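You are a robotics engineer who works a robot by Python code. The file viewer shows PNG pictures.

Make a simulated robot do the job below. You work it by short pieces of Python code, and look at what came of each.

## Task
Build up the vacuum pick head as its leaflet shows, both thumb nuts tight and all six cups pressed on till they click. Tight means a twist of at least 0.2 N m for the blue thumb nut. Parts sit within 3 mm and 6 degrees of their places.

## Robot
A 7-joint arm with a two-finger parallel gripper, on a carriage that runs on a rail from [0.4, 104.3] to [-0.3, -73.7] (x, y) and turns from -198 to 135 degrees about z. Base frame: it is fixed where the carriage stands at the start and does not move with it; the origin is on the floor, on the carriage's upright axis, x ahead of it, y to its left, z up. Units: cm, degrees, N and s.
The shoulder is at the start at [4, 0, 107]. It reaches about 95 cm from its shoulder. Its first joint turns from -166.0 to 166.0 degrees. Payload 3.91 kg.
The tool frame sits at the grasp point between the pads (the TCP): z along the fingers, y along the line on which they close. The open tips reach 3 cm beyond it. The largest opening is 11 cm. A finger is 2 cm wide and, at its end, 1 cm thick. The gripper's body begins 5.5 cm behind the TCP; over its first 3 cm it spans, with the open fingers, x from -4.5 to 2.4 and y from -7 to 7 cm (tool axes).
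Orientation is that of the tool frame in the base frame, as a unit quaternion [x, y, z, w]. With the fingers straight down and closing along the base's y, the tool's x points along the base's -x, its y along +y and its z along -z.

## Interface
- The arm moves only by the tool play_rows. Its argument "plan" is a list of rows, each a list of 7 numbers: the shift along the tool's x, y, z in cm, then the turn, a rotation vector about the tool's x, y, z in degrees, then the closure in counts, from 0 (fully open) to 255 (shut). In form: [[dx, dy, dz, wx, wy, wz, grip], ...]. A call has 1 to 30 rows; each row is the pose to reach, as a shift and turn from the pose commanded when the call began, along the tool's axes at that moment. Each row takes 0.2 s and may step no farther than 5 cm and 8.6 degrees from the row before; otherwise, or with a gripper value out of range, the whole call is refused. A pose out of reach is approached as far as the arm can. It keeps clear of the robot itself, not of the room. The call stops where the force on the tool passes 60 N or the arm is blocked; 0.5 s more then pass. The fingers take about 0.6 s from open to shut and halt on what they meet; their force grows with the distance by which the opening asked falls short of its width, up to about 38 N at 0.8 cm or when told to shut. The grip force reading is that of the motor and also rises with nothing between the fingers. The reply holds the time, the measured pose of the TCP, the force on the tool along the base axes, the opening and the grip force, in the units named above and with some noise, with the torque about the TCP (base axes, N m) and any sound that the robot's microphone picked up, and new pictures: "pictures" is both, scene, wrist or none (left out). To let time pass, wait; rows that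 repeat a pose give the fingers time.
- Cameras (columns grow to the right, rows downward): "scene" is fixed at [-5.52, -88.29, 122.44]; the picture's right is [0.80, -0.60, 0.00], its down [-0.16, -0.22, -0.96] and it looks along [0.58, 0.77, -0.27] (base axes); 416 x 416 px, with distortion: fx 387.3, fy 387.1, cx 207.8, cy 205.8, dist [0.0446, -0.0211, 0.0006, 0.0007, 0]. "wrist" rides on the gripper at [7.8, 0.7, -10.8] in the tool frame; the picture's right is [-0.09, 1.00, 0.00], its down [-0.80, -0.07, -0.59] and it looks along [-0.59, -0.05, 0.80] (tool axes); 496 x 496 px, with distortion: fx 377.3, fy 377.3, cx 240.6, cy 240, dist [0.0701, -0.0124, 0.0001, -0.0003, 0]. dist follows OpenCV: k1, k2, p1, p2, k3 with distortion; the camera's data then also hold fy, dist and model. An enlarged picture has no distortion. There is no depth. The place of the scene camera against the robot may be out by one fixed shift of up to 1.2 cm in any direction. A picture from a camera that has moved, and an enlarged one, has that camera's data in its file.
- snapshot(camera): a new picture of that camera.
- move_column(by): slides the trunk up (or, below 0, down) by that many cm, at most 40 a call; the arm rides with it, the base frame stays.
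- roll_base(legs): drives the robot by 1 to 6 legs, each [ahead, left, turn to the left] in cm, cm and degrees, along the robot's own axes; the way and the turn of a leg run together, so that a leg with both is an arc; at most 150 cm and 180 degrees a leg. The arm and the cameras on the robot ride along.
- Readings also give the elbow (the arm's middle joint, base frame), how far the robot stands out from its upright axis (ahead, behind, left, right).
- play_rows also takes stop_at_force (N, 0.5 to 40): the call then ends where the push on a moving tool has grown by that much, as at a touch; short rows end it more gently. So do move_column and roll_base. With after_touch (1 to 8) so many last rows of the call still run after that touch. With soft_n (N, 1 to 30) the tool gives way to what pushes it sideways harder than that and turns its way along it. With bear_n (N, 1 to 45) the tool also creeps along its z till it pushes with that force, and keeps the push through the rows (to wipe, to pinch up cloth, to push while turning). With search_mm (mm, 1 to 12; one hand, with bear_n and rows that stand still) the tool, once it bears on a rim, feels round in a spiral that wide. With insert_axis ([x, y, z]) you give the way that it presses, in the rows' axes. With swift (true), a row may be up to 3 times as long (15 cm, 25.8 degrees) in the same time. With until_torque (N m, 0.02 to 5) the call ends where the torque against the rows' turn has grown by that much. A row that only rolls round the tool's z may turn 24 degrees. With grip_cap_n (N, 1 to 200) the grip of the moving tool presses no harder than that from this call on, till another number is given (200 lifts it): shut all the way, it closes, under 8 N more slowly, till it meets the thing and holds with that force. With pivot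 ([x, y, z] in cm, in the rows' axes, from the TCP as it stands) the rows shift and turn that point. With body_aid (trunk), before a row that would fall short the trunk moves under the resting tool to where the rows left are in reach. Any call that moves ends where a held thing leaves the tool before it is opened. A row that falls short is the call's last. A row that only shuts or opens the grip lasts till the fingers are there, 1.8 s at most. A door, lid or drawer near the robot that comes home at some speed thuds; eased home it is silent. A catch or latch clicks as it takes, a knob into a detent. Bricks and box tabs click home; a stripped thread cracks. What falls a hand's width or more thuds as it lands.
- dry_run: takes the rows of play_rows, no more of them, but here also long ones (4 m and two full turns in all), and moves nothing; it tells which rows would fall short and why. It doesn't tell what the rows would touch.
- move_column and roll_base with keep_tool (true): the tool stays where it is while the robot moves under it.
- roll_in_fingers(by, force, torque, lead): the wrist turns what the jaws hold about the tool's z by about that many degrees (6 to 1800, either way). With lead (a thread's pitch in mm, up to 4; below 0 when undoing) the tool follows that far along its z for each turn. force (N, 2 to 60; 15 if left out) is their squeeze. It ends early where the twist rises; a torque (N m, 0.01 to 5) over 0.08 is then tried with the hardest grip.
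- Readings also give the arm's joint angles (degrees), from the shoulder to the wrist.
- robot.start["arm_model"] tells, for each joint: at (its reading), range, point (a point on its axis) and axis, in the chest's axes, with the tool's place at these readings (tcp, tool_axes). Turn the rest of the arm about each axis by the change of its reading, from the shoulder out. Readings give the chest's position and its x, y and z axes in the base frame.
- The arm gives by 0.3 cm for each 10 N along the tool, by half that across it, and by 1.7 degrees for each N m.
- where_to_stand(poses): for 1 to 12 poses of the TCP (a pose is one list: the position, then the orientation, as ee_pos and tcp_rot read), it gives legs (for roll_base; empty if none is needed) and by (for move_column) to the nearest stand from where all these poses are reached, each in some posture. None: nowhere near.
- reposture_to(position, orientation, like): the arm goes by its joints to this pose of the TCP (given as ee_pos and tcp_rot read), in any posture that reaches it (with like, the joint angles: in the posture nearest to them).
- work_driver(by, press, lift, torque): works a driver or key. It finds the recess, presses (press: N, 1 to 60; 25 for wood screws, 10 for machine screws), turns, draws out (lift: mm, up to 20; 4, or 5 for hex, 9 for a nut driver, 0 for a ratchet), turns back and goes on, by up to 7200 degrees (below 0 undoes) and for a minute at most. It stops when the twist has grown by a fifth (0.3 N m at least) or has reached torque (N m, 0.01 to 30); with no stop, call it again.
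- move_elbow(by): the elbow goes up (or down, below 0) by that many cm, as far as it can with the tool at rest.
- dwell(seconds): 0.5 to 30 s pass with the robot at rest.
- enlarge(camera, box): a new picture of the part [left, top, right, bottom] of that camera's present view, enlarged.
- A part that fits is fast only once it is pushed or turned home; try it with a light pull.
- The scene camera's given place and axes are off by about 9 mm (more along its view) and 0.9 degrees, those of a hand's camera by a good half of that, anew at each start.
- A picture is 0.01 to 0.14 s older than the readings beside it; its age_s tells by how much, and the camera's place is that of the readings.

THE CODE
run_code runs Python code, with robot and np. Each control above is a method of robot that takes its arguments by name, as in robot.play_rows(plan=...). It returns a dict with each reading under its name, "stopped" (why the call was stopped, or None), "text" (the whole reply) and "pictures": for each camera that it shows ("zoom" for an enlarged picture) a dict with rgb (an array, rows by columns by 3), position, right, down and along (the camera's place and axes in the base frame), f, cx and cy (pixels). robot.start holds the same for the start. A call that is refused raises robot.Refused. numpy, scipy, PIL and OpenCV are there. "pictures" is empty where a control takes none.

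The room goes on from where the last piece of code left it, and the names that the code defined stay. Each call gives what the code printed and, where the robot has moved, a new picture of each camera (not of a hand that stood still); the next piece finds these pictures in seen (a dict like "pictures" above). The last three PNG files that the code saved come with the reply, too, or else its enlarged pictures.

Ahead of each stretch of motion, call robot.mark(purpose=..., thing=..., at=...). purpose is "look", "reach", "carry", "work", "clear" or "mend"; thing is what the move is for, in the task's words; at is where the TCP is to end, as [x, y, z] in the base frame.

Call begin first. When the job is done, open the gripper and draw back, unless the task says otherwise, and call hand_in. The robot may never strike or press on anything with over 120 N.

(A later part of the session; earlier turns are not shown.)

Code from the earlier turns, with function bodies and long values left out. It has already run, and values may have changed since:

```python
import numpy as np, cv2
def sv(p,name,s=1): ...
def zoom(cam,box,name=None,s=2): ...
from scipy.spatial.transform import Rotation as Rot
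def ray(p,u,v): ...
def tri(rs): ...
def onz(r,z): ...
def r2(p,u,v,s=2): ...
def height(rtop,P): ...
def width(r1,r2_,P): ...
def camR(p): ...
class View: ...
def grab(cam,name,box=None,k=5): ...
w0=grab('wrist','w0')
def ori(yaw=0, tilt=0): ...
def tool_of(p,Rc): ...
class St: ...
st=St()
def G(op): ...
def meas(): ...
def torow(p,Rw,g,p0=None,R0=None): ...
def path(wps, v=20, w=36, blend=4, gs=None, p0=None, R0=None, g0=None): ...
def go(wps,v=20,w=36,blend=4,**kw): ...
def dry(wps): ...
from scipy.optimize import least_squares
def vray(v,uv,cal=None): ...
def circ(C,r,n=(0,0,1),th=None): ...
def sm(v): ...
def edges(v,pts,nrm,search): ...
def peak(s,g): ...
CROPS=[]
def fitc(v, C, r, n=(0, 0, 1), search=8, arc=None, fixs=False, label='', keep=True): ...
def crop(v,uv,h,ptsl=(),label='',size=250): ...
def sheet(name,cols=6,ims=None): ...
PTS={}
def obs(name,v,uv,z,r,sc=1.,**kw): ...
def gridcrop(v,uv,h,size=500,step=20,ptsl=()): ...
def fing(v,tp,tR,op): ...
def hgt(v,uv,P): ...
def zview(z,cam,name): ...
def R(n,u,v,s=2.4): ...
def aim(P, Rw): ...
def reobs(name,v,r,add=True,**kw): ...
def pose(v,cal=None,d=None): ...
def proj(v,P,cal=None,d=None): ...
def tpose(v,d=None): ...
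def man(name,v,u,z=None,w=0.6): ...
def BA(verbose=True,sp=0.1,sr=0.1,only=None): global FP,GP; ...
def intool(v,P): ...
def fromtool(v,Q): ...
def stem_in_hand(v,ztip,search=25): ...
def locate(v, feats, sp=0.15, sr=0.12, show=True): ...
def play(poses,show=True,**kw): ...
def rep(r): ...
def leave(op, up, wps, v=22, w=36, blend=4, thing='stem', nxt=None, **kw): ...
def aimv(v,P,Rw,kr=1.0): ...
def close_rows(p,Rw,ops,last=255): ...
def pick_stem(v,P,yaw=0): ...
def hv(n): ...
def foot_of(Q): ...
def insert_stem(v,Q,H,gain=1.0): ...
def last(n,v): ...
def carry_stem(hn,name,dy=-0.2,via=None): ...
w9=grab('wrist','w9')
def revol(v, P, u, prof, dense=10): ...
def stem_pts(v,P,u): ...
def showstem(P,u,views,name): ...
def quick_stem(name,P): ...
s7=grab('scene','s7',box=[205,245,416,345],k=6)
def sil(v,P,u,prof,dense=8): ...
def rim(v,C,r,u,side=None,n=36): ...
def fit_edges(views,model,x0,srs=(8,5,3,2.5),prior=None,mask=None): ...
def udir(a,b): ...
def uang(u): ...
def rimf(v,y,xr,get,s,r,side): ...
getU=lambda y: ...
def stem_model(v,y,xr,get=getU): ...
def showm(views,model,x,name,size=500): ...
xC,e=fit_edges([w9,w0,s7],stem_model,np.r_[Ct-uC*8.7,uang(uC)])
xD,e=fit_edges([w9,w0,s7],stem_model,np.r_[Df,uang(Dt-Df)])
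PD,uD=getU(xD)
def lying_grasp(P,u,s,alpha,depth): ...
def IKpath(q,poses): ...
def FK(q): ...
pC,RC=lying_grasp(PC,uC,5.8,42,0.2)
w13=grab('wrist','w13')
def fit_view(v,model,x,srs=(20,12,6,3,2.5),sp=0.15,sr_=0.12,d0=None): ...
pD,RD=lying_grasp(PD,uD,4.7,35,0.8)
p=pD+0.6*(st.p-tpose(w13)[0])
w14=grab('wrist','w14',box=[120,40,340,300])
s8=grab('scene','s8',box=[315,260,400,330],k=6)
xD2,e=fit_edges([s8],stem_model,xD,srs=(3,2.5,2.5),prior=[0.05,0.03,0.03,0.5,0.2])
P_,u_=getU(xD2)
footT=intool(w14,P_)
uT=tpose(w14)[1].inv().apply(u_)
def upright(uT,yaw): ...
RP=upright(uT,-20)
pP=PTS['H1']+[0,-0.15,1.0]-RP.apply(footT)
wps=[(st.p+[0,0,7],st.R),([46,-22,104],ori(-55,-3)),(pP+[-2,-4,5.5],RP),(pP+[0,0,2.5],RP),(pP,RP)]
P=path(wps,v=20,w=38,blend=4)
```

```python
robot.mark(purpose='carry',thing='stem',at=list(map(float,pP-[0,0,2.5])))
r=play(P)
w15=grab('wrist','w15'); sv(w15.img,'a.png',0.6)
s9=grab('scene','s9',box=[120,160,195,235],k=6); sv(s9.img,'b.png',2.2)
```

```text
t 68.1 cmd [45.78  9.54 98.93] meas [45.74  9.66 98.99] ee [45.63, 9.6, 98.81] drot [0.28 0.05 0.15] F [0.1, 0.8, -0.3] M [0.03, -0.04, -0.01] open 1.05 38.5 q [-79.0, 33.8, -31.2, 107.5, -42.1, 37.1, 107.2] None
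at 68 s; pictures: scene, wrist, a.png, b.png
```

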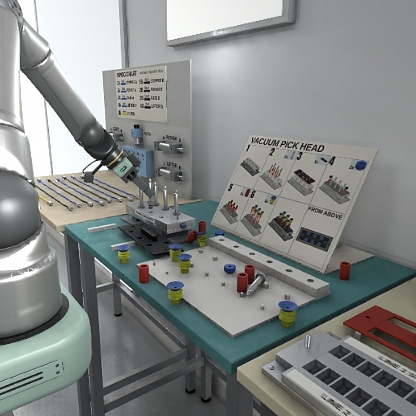

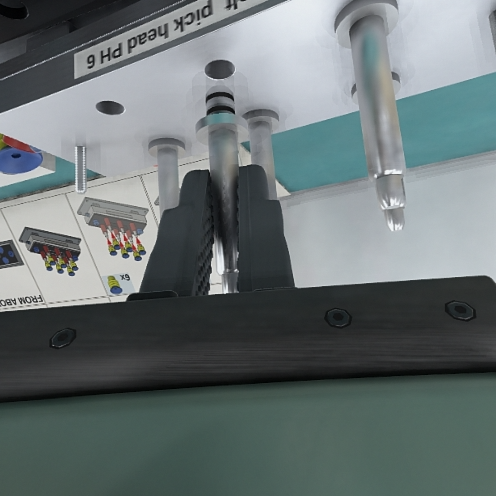

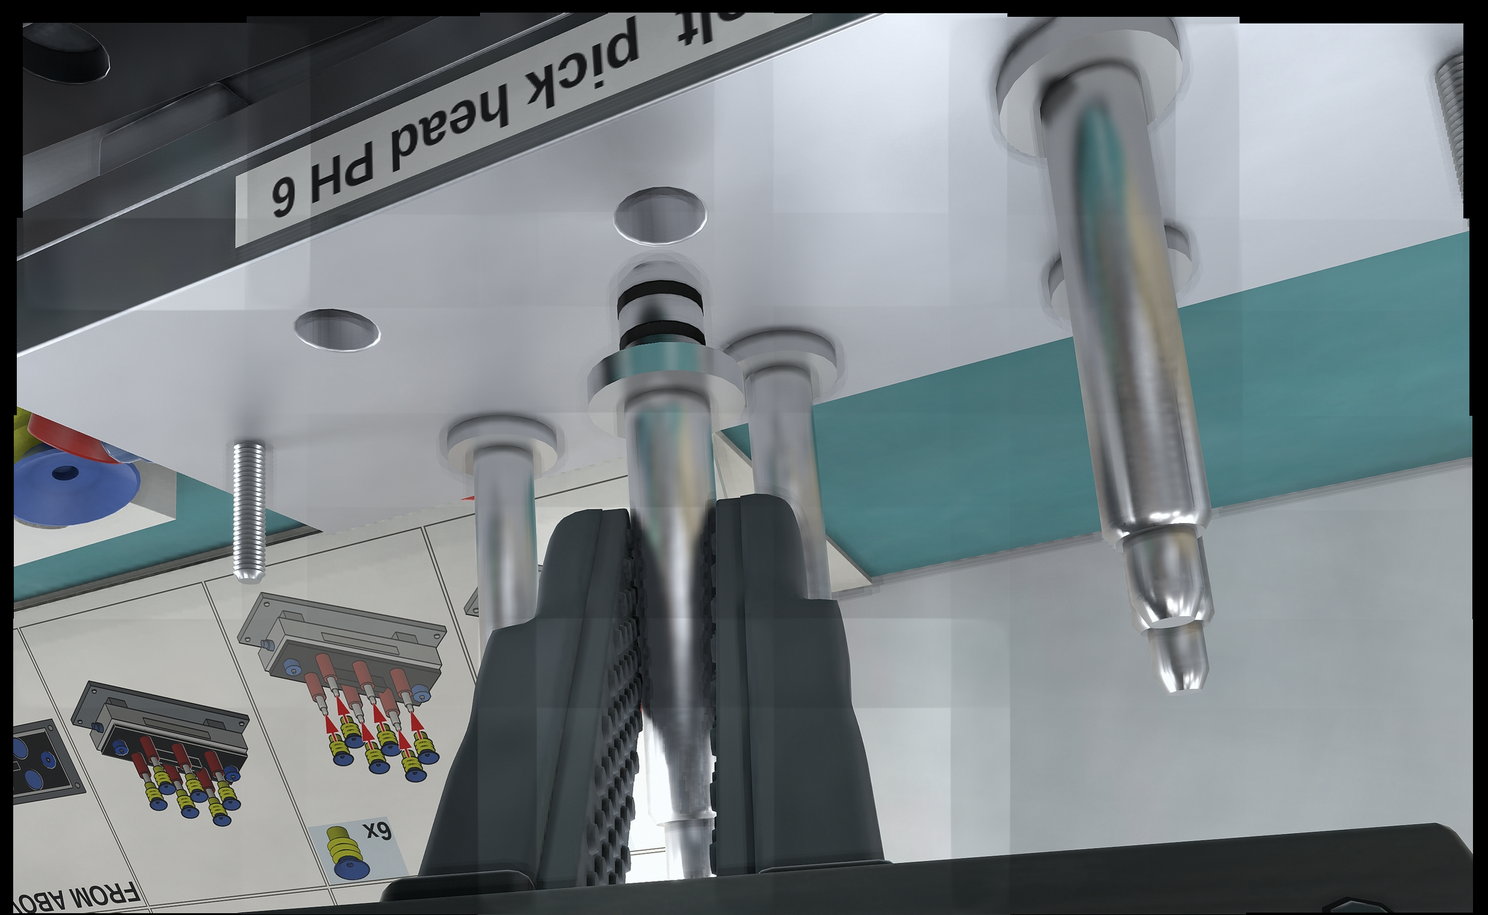

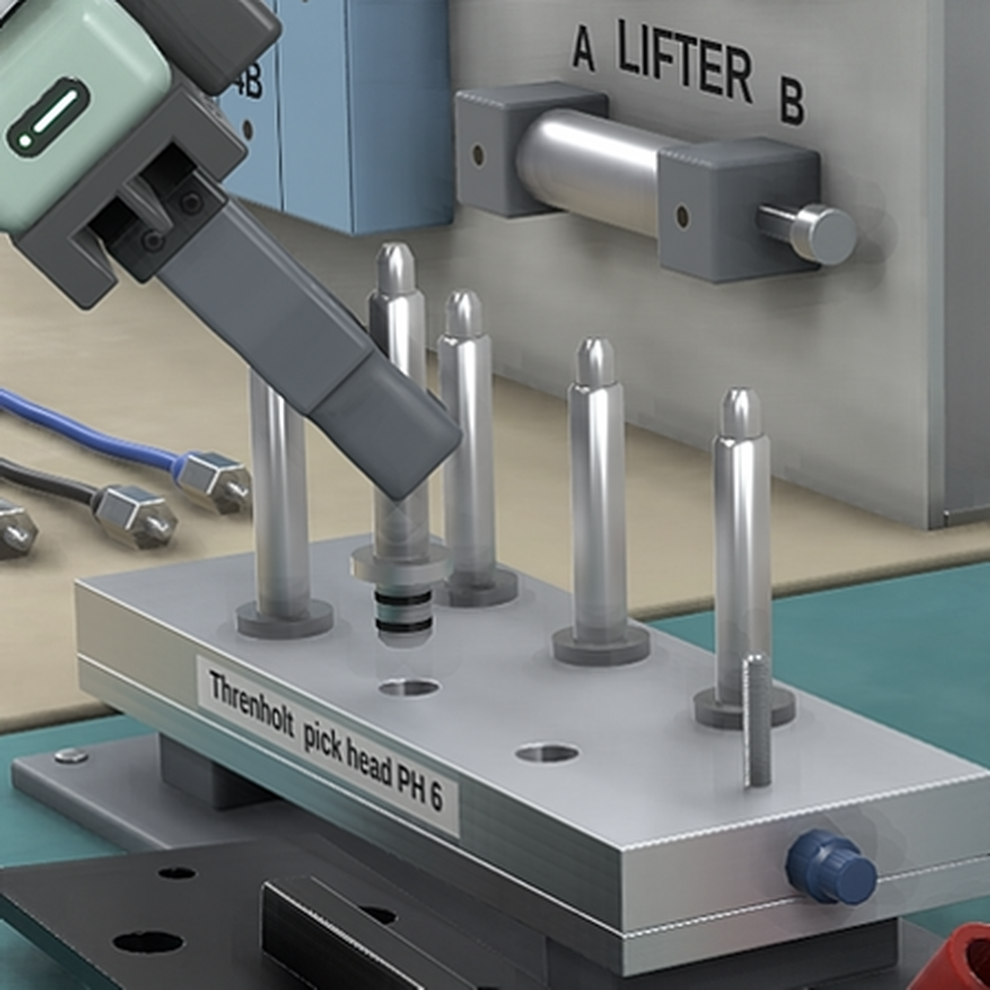

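```python
locate(w15,hv(['H0','H1'])); sheet('b.png')
def getV(y):
    u=np.array([np.tan(np.radians(y[3])),np.tan(np.radians(y[4])),1]); return y[:3],u/np.linalg.norm(u)
def stemV(v,y,xr):
    P,u=getV(y); L=[sil(v,P,u,[(0.25,1.5,0.6,0.6),(2.1,3.3,0.6,0.6)]+([(6.6,7.5,0.6,0.6),(7.8,8.25,0.4,0.4)] if v.cam=='scene' else [])),rimf(v,y,xr,getV,1.57,1.095,-1),rimf(v,y,xr,getV,1.97,1.095,1)]
    return np.vstack([l[0] for l in L]),np.vstack([l[1] for l in L])
def held_stem(w,s):
    f0=fromtool(w,footT); u0=tpose(w)[1].apply(uT); x0=np.r_[f0,np.degrees(u0[:2])]
    x,e=fit_edges([w,s],stemV,x0,srs=(5,3,2.5,2.5),prior=[0.1,0.1,0.1,1,1]); print('pred',x0,'fit',x,e); showm([w,s],stemV,x,'a.png',700); return x
x=held_stem(w15,s9); print(PTS['H1']-x[:3])
```

```text
w15 d [-0.06 -0.07  0.02 -0.03  0.    0.01] true [45.69  9.59 99.01] rot [ -7.13 -42.22 -19.  ] H0[0.  0.1] H1[-0.  -0.1]
pred [47.15  9.09 92.67  0.06 -0.25] fit [47.15  9.09 92.66  0.21 -0.33] 0.21982961570644483
[ 0.1   0.06 -1.07]
at 68 s; pictures: b.png, a.png
```

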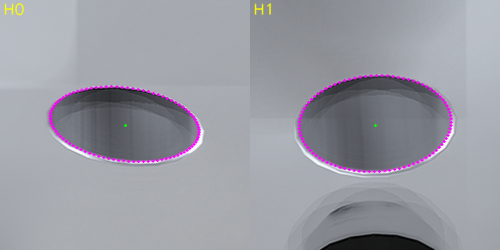

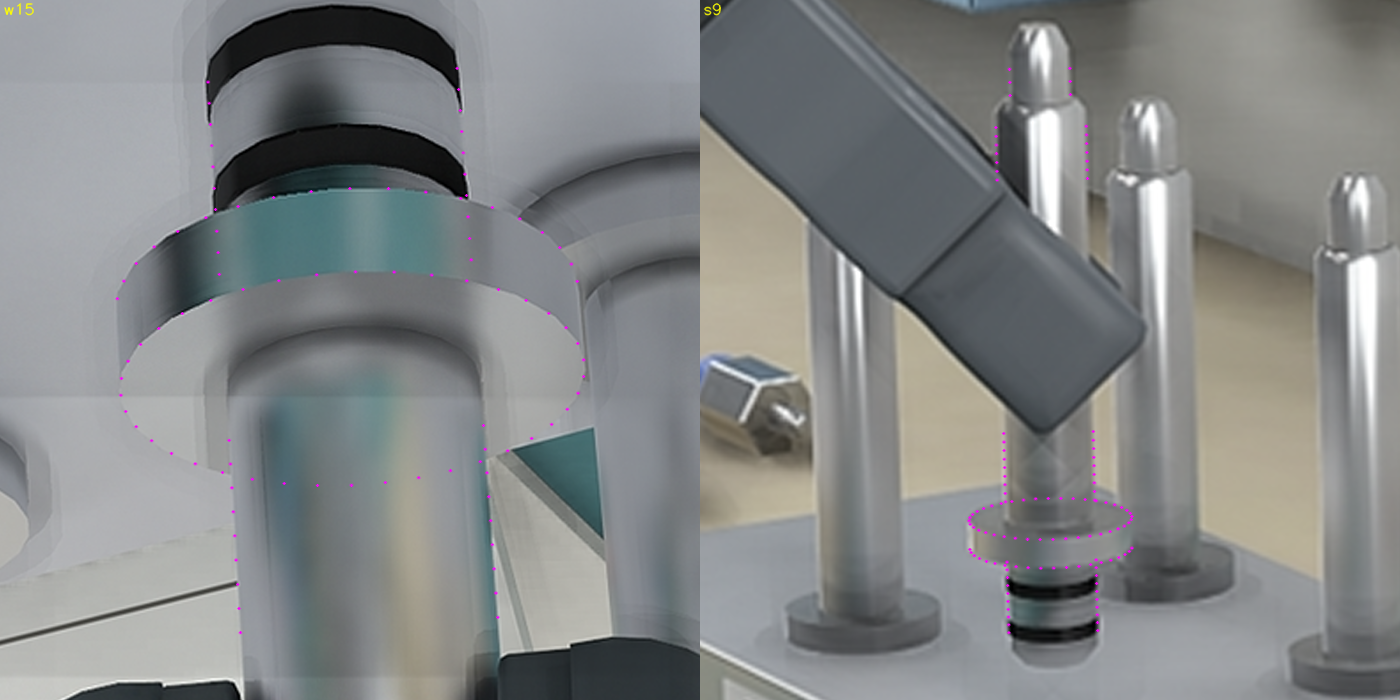

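```python
def insert_at(ft,H,bias=(0,0,0),depth=1.57,f=6):
    e=H-ft+bias; gap=ft[2]-H[2]; e[2]=0; p=st.p+e; tot=gap+depth; z0=st.mp[2]
    dzs=[0.05,0.2]+list(np.arange(0.5,tot-0.1,0.33))+[tot,tot+0.15,tot+0.3]
    r=play([(p+[0,0,-dz],st.R,255) for dz in dzs],stop_at_force=f); print('depth left',st.mp[2]-(z0-tot)); return r
r=insert_at(x[:3],PTS['H1'],(0,0.04,0))
s10=grab('scene','s10',box=[120,160,195,235],k=6); sv(s10.img,'b.png',2.2)
```

```text
t 70.8 cmd [45.88  9.64 95.98] meas [45.81  9.53 96.47] ee [45.72, 9.56, 96.3] drot [ 0.61 -0.11  0.22] F [-0.5, 2.4, 4.4] M [0.02, -0.05, 0.0] open 1.05 38.1 q [-79.1, 36.9, -31.7, 108.2, -42.9, 33.7, 110.0] None
depth left 0.12799031491992707
at 71 s; pictures: scene, wrist, b.png
```

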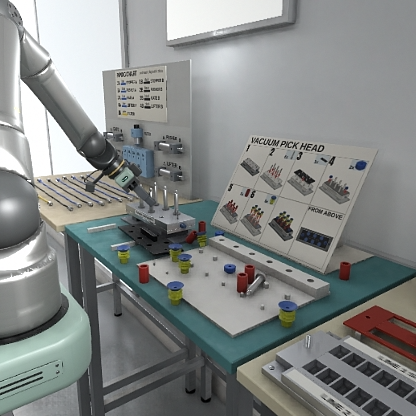

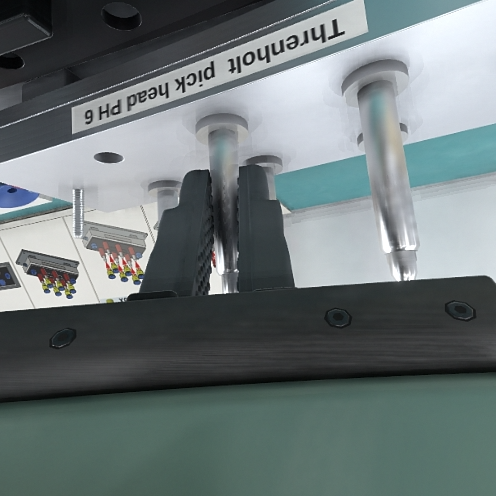

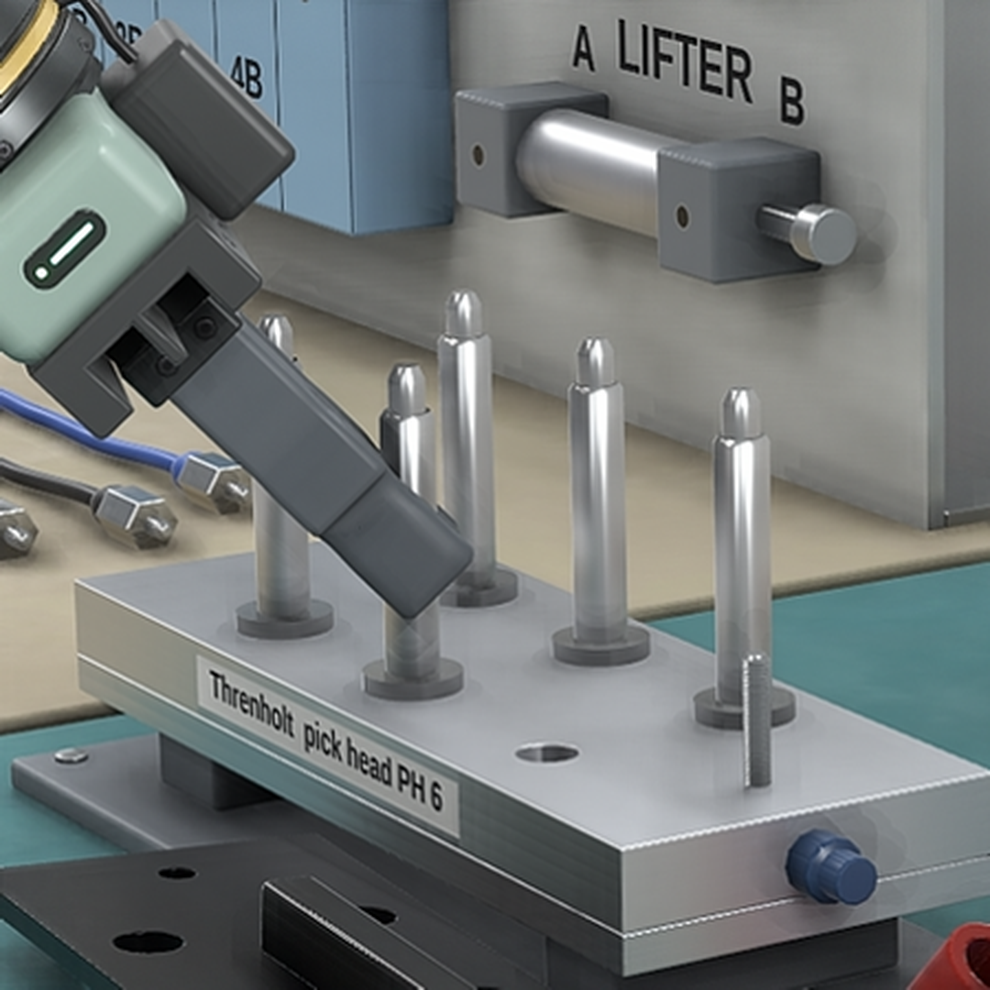

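```python
robot.mark(purpose='clear',thing='stem',at=list(map(float,st.p+st.R.apply([0,0,-7]))))
play([(st.p+[0,0,0.4],st.R,G(2.6))],show=False)
S2=PTS['sl2']; yC=xC[3]
wps=[(st.p+st.R.apply([0,0,-6.5])+[0,0,1],st.R,G(2.8)),([40.5,-12,104],ori(-75,-12),G(3.2)),([S2[0],S2[1]+1,100],ori(yC+10),G(3.4)),([S2[0],S2[1],95.5],ori(yC),G(3.4))]
print(dry(wps+[([S2[0],S2[1],91.4],ori(yC)),([36.5,-27.5,94],ori(yC)),(pC+[0,0,6],RC),(pC,RC),(pC+[0,0,10],RC)]))
P=path(wps,v=20,w=40,blend=4); print(len(P))
for a,b,_ in P[::2]: print(a+b.apply([0,0,3]),a+b.apply([9,0,-12]))
```

```text
every row is in reach
23
[47.35  9.11 94.8 ] [31.57 14.85 99.7 ]
[44.25  9.68 99.05] [ 28.63  15.7  104.14]
[ 42.98   4.88 100.16] [ 29.28  13.3  107.05]
[ 42.23  -0.92 100.4 ] [ 31.49   9.53 109.42]
[ 41.47  -6.61 100.69] [ 34.25   4.93 111.69]
[ 40.83 -12.09 100.92] [ 37.34  -0.46 113.51]
[ 41.08 -16.88 100.25] [ 40.62  -5.46 113.5 ]
[ 41.56 -21.49  99.37] [ 43.82 -10.93 113.14]
[ 42.08 -26.09  98.5 ] [ 46.72 -17.09 112.76]
[ 42.63 -30.69  97.63] [ 49.16 -23.84 112.35]
[ 43.06 -34.42  95.27] [ 50.87 -29.94 110.27]
[ 43.06 -35.05  92.5 ] [ 51.31 -31.45 107.5 ]
at 72 s; pictures: scene, wrist
```

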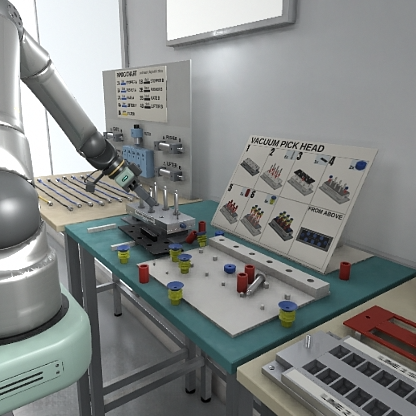

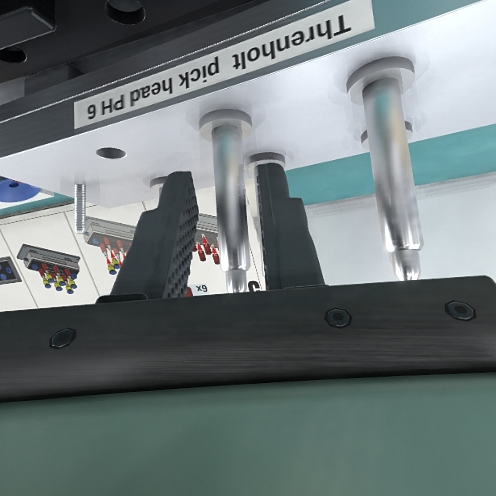

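```python
robot.mark(purpose='reach',thing='sleeve',at=[S2[0],S2[1],91.4])
r=play(P)
w16=grab('wrist','w16'); sv(w16.img,'a.png',0.6)
locate(w16,[('sl2',0.66),('sl3',0.66),('nut1',0.335),('cup4',1.58),('cup1',1.58)],sp=0.2,sr=0.15); sheet('b.png')
```

```text
t 76.6 cmd [ 43.06 -35.05  95.5 ] meas [ 42.94 -35.15  95.59] ee [42.95, -35.17, 95.26] drot [ 0.15  0.31 -0.07] F [-0.5, -0.4, 0.6] M [0.0, 0.05, 0.0] open 3.35 0.1 q [-28.8, 25.0, -48.9, 124.7, 28.3, 42.2, 117.2] None
w16 d [ 0.07 -0.08 -0.08 -0.03 -0.05 -0.04] true [ 43.01 -35.24  95.51] rot [  -0.31    0.24 -156.5 ] sl2[0. 0.] sl3[-0.1  0.2] nut1[ 0.1 -0.1] cup4[ 0. -0.]
at 77 s; pictures: scene, wrist, a.png, b.png
```

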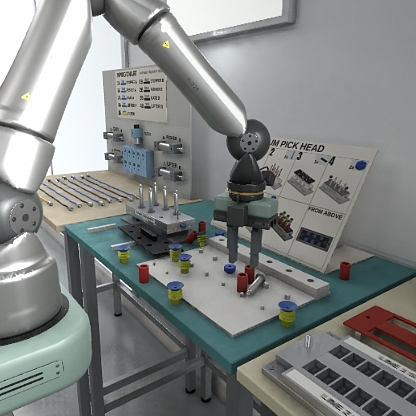

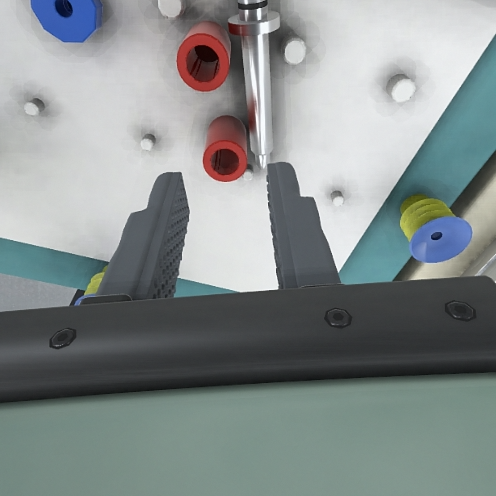

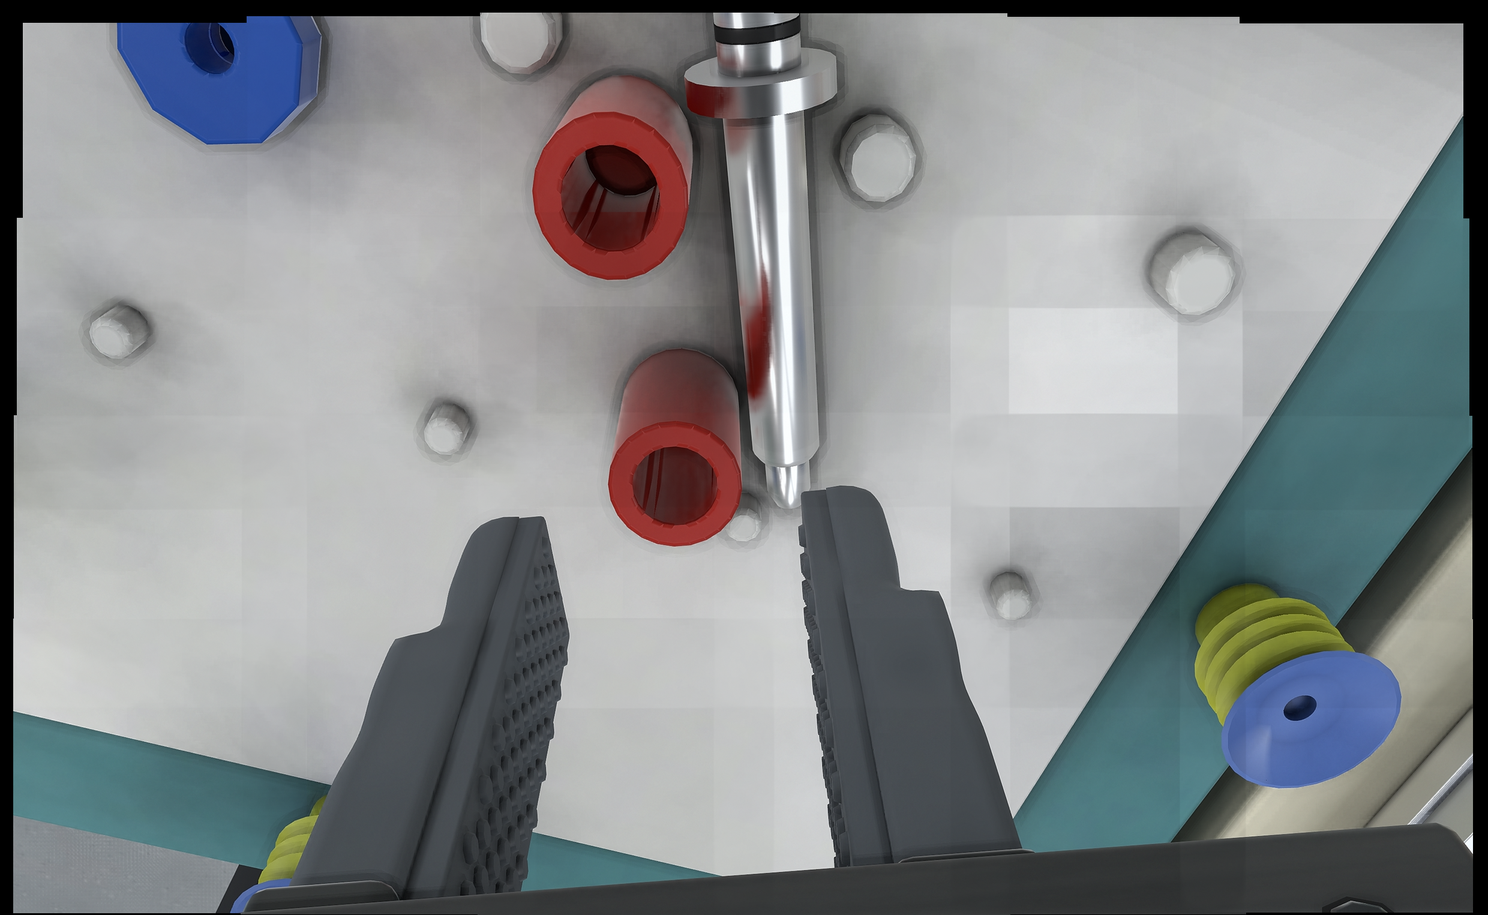

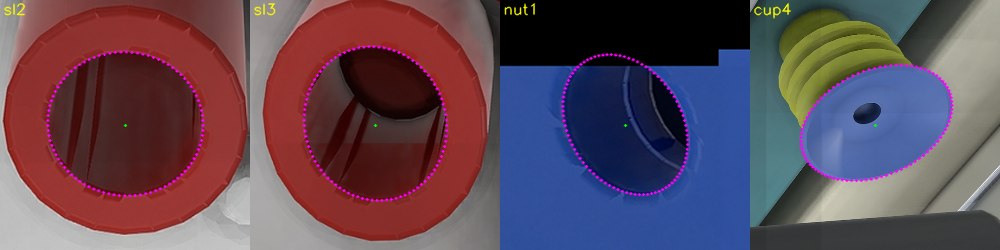

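```python
p=np.r_[S2[:2],91.42]+0.7*(st.p-tpose(w16)[0]); Rw=ori(yC)
r=play(path([(p,Rw,G(3.1))],v=8)+close_rows(p,Rw,[2.6,2.2],G(1.5))+[(p,Rw,G(1.5))])
assert 1.8<r['opening']<2.2
zg=st.mp[2]
robot.mark(purpose='carry',thing='sleeve',at=[36.5,-27.5,91.4])
q=np.array([36.5,-27.5,p[2]])
r=go([(p+[0,0,2.6],Rw),(q+[0,0,2.6],Rw),(q+[0,0,0.35],Rw)],v=12,blend=1.5)
r=play([(q+[0,0,dz],Rw,st.g) for dz in (0.2,0.05,-0.1,-0.2)],stop_at_force=2.5)
print(zg)
s11=grab('scene','s11',box=[165,235,265,305],k=6); sv(s11.img,'b.png',2)
```

```text
t 79.5 cmd [ 43.1  -34.92  91.41] meas [ 43.01 -35.03  91.52] ee [42.99, -35.08, 91.27] drot [0.19 0.18 0.01] F [-0.3, -0.4, -0.3] M [0.01, 0.02, -0.03] open 1.99 22.0 q [-24.4, 29.5, -43.7, 125.7, 34.1, 37.4, 112.4] ['mean force: [0.32, 0.04, 0.16]']
t 81.7 cmd [ 36.5  -27.5   91.76] meas [ 36.52 -27.85  91.69] ee [36.46, -27.72, 91.72] drot [0.11 0.19 0.12] F [0.1, 0.1, 0.7] M [0.01, 0.02, -0.02] open 1.99 22.3 q [-39.6, 20.8, -46.8, 138.9, 30.8, 30.4, 123.6] None
t 83.0 cmd [ 36.5  -27.5   91.58] meas [ 36.62 -27.66  91.58] ee [36.46, -27.82, 91.33] drot [ 0.1  0.2 -0. ] F [0.4, 0.7, -0.4] M [-0.03, 0.0, 0.03] open 1.99 22.2 q [-39.1, 21.1, -46.4, 139.0, 31.4, 30.1, 123.1] ["stopped in row 4: the force on the tool changed by as much as was asked; the commanded pose now lies on the row's line, as far along as the tool got"]
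91.51529991170278
at 83 s; pictures: scene, wrist, b.png
```

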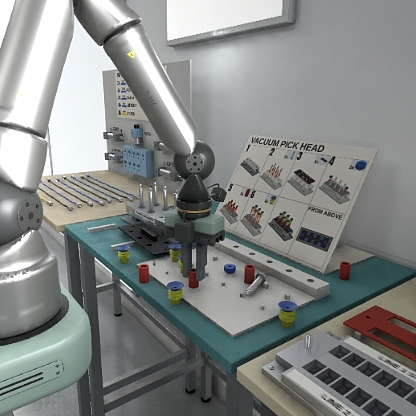

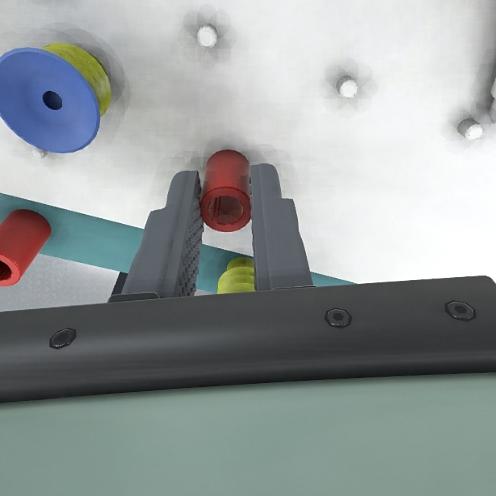

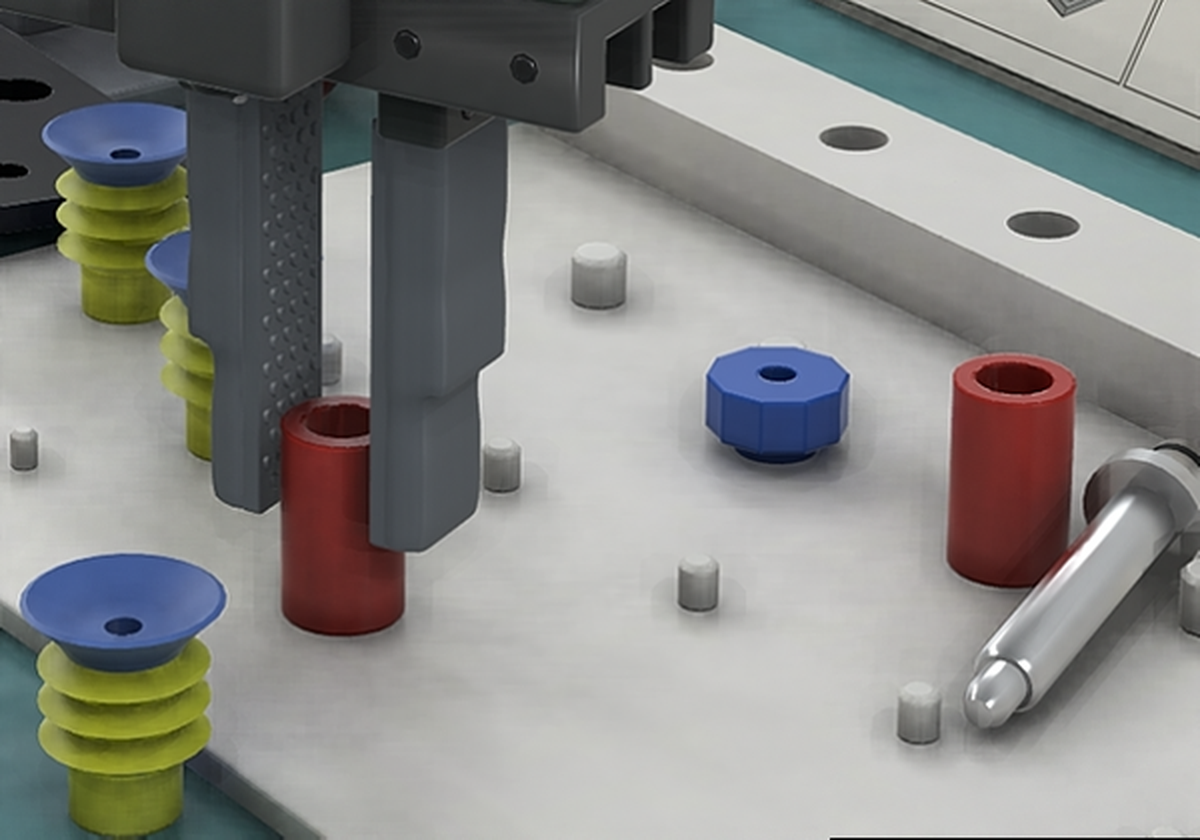

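```python
xC,e=fit_edges([w9,w16,s11],stem_model,xC,srs=(3,2.5,2.5)); print(xC,e); PC,uC=getU(xC)
pC,RC=lying_grasp(PC,uC,5.6,42,0.0); print(pC,pC+RC.apply([-0.97,0,3]))
hov=pC-RC.apply([0,0,3.2])
robot.mark(purpose='clear',thing='sleeve',at=list(map(float,st.p+[0,0,4.5])))
play([(st.p,st.R,G(3.2))],show=False)
P=path([(st.p+[0,0,4.6],st.R,G(3.2)),(hov+[0,0.5,2.2],ori(yC,34),G(2.8)),(hov,RC,G(2.6))],v=15,w=38,blend=1.5)
for a,b,_ in P: print(a+b.apply([0,0,3]),a+b.apply([-4.5,0,-6]))
robot.mark(purpose='reach',thing='stem',at=list(map(float,pC)))
r=play(P)
w17=grab('wrist','w17'); sv(w17.img,'a.png',0.6)
locate(w17,[('sl3',0.66),('nut1',0.335)],sp=0.2,sr=0.15); CROPS.clear()
fit_view(w17,stem_model,xC,srs=(6,3,2.5),d0=w17.d); showm([w17],stem_model,xC,'b.png',700); print(intool(w17,PC+uC*5.6))
```

```text
[  50.09  -33.97   88.   -156.4    -4.98] 0.17037763911754922
[ 43.14 -37.    89.75] [ 44.32 -36.49  86.87]
[ 36.5  -27.5   89.15] [ 32.38 -29.3   98.15]
[ 36.5  -27.5   90.84] [ 32.38 -29.3   99.84]
[ 36.77 -27.89  92.88] [ 32.44 -29.78 101.77]
[ 37.99 -29.66  92.77] [ 32.75 -31.95 101.06]
[ 39.31 -31.59  92.46] [ 33.17 -34.27  99.97]
[ 40.62 -33.52  92.19] [ 33.67 -36.56  98.8 ]
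[ 41.91 -35.46  91.96] [ 34.26 -38.8   97.58]
[ 42.78 -36.76  91.25] [ 34.58 -40.34  95.84]
[ 42.97 -36.99  90.24] [ 34.47 -40.7   94.15]
[ 43.02 -37.06  89.89] [ 34.43 -40.81  93.57]
t 87.0 cmd [ 41.18 -37.86  92.12] meas [ 41.19 -38.17  92.06] ee [41.04, -38.23, 91.92] drot [ 0.02  0.04 -0.03] F [-0.1, 0.1, -0.5] M [-0.01, 0.02, -0.01] open 2.67 0.0 q [5.3, 24.9, -32.7, 143.7, 103.7, 48.7, 26.6] None
w17 d [ 0.01 -0.01  0.07  0.04 -0.02 -0.04] true [ 41.2  -38.18  92.13] rot [  56.47   11.85 -147.18] sl3[0.  0.1] nut1[-0.  -0.1]
w17 d [ 0.01  0.    0.06 -0.    0.01 -0.04] true [ 41.2  -38.17  92.13] res 0.1328069683892914
[ 0.08 -0.3   6.27]
at 87 s; pictures: scene, wrist, a.png, b.png
```

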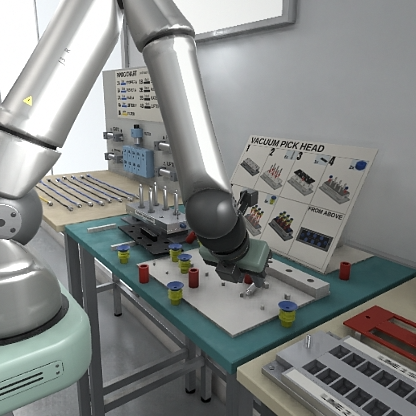

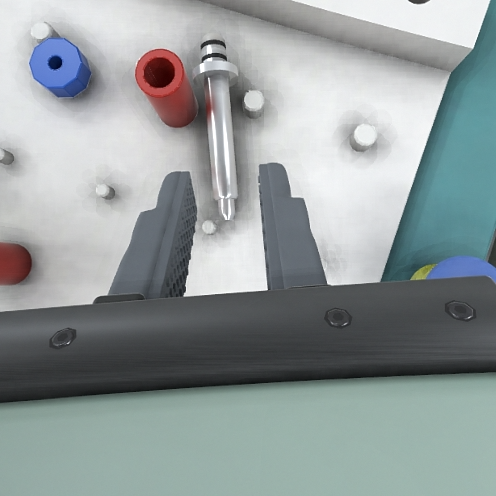

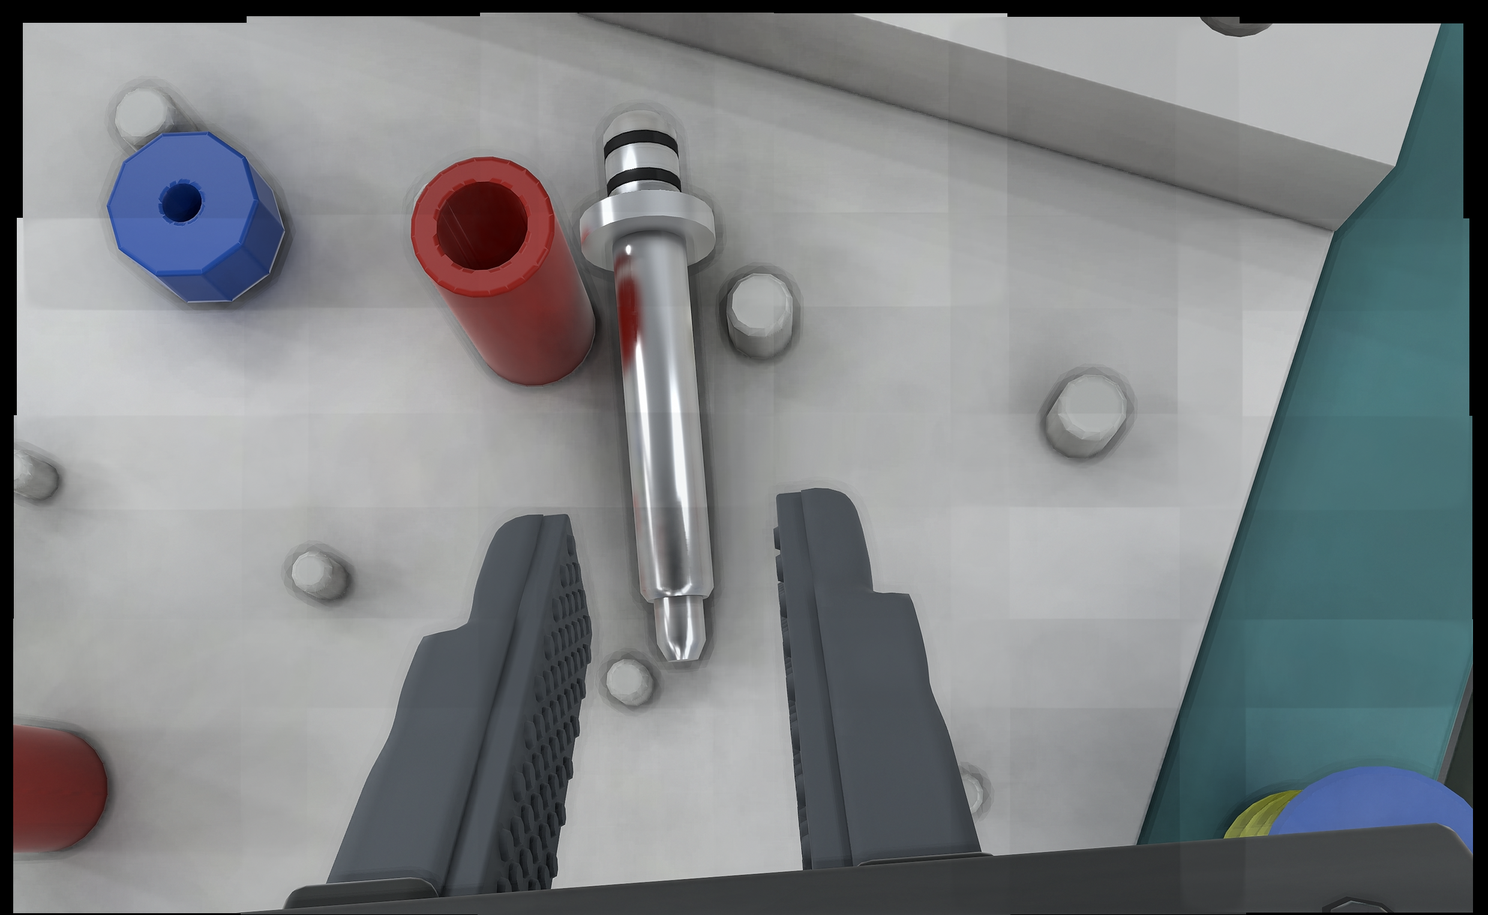

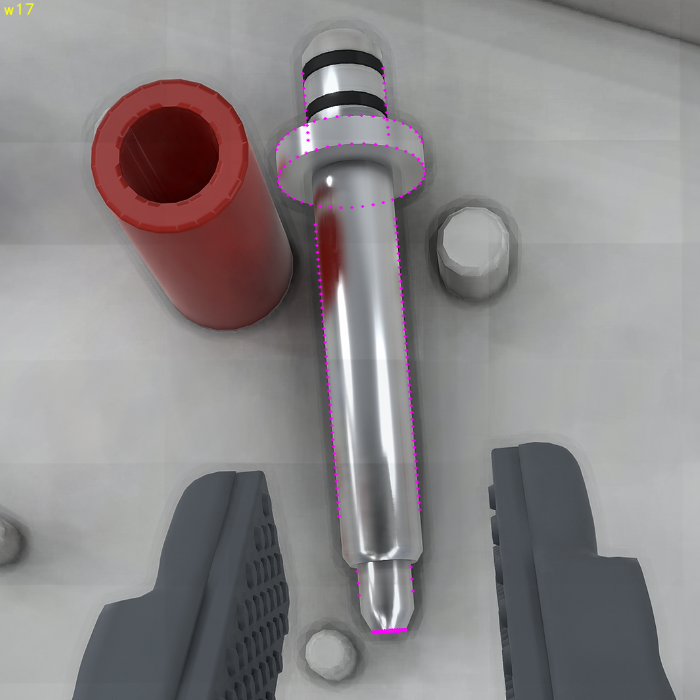

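```python
p=pC+0.75*(st.p-tpose(w17)[0])+[0,0,-0.03]
r=go([(p+RC.apply([0,0,-0.8]),RC,G(2.4)),(p,RC,G(2.4))],v=3,blend=0.5,stop_at_force=3)
w18=grab('wrist','w18',box=[120,20,340,280])
fit_view(w18,stem_model,xC,srs=(20,12,6,3,2.5)); showm([w18],stem_model,xC,'b.png',800); print(intool(w18,PC+uC*5.6),fromtool(w18,[-0.97,0,3]))
```

```text
t 89.2 cmd [ 43.12 -36.77  89.71] meas [ 43.08 -36.84  89.47] ee [42.94, -36.95, 89.52] drot [ 0.17  0.08 -0.01] F [0.0, 0.4, 0.7] M [-0.03, 0.04, 0.01] open 2.47 0.1 q [4.0, 30.1, -30.0, 142.0, 110.6, 49.6, 23.7] None
w18 d [ 0.03 -0.15  0.21 -0.    0.01 -0.05] true [ 43.11 -36.98  89.68] res 0.1003519583286565
[0.06 0.04 2.97] [ 44.28 -36.46  86.8 ]
at 89 s; pictures: scene, wrist, b.png
```

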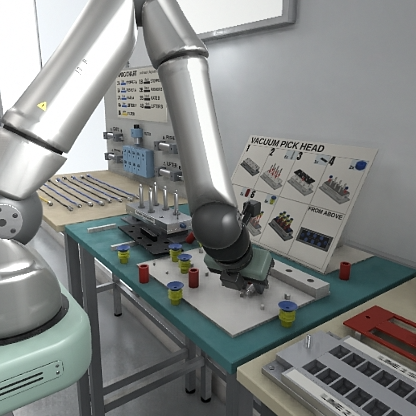

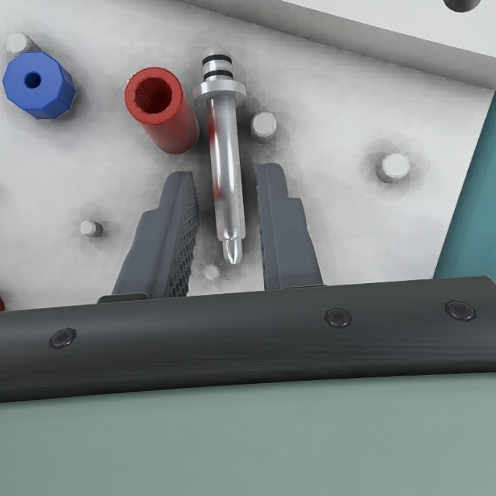

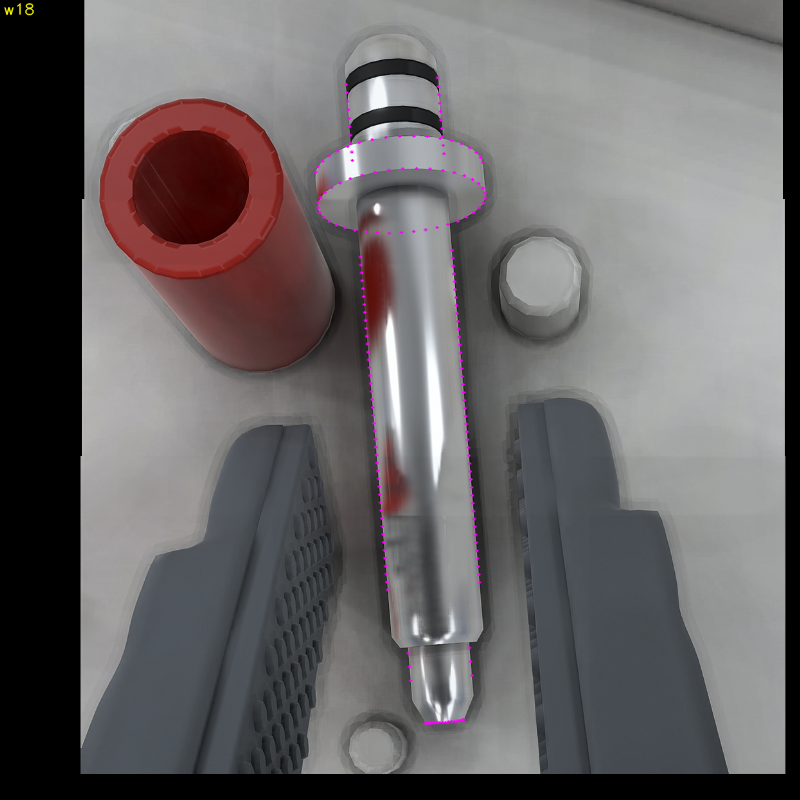

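```python
footT=intool(w18,PC); uT=tpose(w18)[1].inv().apply(uC); print(footT,uT)
r=play(close_rows(st.p,st.R,[2.0,1.6,1.2]))
def inhand(v,footT,uT,srs=(12,6,3,2.5)):
    # stem pose in the tool frame from the wrist view alone
    tp,tR=tpose(v); get=lambda y:(tp+tR.apply(y[:3]),tR.apply(Rot.from_rotvec(np.radians([y[3],y[4],0])).apply(uT)))
    def mod(v,y,xr):
        P,u=get(y); L=[sil(v,P,u,[(0.25,1.2,0.6,0.6),(2.3,4.0,0.6,0.6)]),rimf(v,y,xr,get,1.57,1.095,-1),rimf(v,y,xr,get,1.97,1.095,1)]
        return np.vstack([l[0] for l in L]),np.vstack([l[1] for l in L])
    x,e=fit_edges([v],mod,np.r_[footT,0,0],srs=srs,prior=[0.06,0.15,0.06,1,1]); print('in hand',x,e); showm([v],mod,x,'a.png',600)
    return x[:3],Rot.from_rotvec(np.radians([x[3],x[4],0])).apply(uT)
w19=grab('wrist','w19',box=[160,20,300,280]); w19.d=np.zeros(6)
footT,uT=inhand(w19,footT,uT); sv(w19.img,'b.png',0.7)
RP=upright(uT,-20); pP=PTS['H0']+[0,-0.1,1.0]-RP.apply(footT); print(pP)
print('turn',np.degrees((st.R.inv()*RP).magnitude()),(st.R.inv()*RP).as_rotvec(degrees=True))
Rm=st.R*Rot.from_rotvec((st.R.inv()*RP).as_rotvec()*0.5)
wps=[(st.p+[0,0,9],st.R),([43,-20,104],Rm),(pP+[-1.5,-2.5,5],RP),(pP+[0,0,2.5],RP),(pP,RP)]
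print(dry(wps))
P=path(wps,v=16,w=40,blend=3); print(len(P))
q=IKpath(st.r['joint angles'],P)
for (a,b,_),qq in list(zip(P,q))[::2]: print(a+b.apply(footT),a+b.apply(footT+8.77*uT),a+b.apply([9.5,0,-12]),np.round(qq))
```

```text
[4.53 0.03 6.34] [-0.8  0.  -0.6]
t 90.1 cmd [ 43.12 -36.77  89.71] meas [ 43.08 -36.85  89.47] ee [42.95, -36.95, 89.52] drot [ 0.17  0.08 -0.02] F [0.0, -0.5, 0.1] M [0.01, 0.01, 0.0] open 1.06 38.3 q [4.0, 30.1, -30.0, 142.0, 110.6, 49.6, 23.7] ['mean force: [0.03, -0.19, 0.44]']
in hand [ 4.54  0.02  6.33 -0.5   0.03] 0.1484831780504356
[ 45.08   3.83 100.01]
turn 151.10909865469083 [ -13.8   -42.92 -144.23]
every row is in reach
27
[ 50.1  -33.75  88.67] [ 42.08 -37.21  87.9 ] [ 42.23 -37.16 105.61] [  4.  29. -30. 142. 110.  49.  25.]
[ 50.1  -33.75  93.46] [ 42.08 -37.21  92.69] [ 42.23 -37.16 110.4 ] [  2.  19. -32. 142.  99.  43.  35.]
[ 49.86 -31.95  97.23] [ 42.12 -36.05  96.77] [ 42.17 -34.45 114.41] [ -2.  10. -32. 142.  89.  35.  43.]
[ 49.2  -27.86  97.6 ] [ 42.29 -33.25  98.07] [ 41.64 -28.14 115.02] [ -8.   4. -29. 143.  83.  24.  41.]
[ 48.45 -24.05  97.84] [ 42.56 -30.35  99.49] [ 40.64 -22.1  115.04] [-14.   0. -24. 143.  68.  13.  49.]
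[ 47.66 -20.55  98.04] [ 42.91 -27.31 101.  ] [ 39.23 -16.55 114.57] [-12.  -2. -11. 143.  11.   7. 100.]
[ 46.9  -17.36  98.25] [ 43.32 -24.1  102.57] [ 37.51 -11.62 113.72] [ -2.  -3.   9. 141. -39.  12. 143.]
[ 46.29 -13.97  98.06] [ 43.82 -20.21 103.71] [ 35.68  -6.93 112.15] [ -3.  -2.  18. 140. -57.  21. 154.]
[ 45.87 -10.4   97.61] [ 44.37 -15.7  104.44] [ 33.88  -2.61 110.09] [ -8.   2.  23. 137. -66.  32. 156.]
[45.61 -7.04 97.34] [ 44.88 -11.02 105.12] [ 32.16   0.93 108.11] [-14.   7.  27. 133. -71.  42. 151.]
[45.54 -3.79 97.28] [ 45.32  -6.18 105.72] [ 30.66   3.73 106.37] [-19.  12.  30. 129. -75.  51. 144.]
[45.67 -0.6  97.46] [ 45.67  -1.23 106.21] [ 29.51   5.92 105.01] [-24.  18.  32. 124. -79.  60. 135.]
[47.14  2.83 94.95] [ 47.14   2.83 103.72] [ 30.58   8.87 102.01] [-27.  26.  32. 119. -83.  64. 134.]
[47.26  3.03 92.58] [ 47.26   3.03 101.35] [30.7   9.06 99.64] [-28.  29.  31. 119. -86.  65. 137.]
at 90 s; pictures: scene, wrist, a.png, b.png
```

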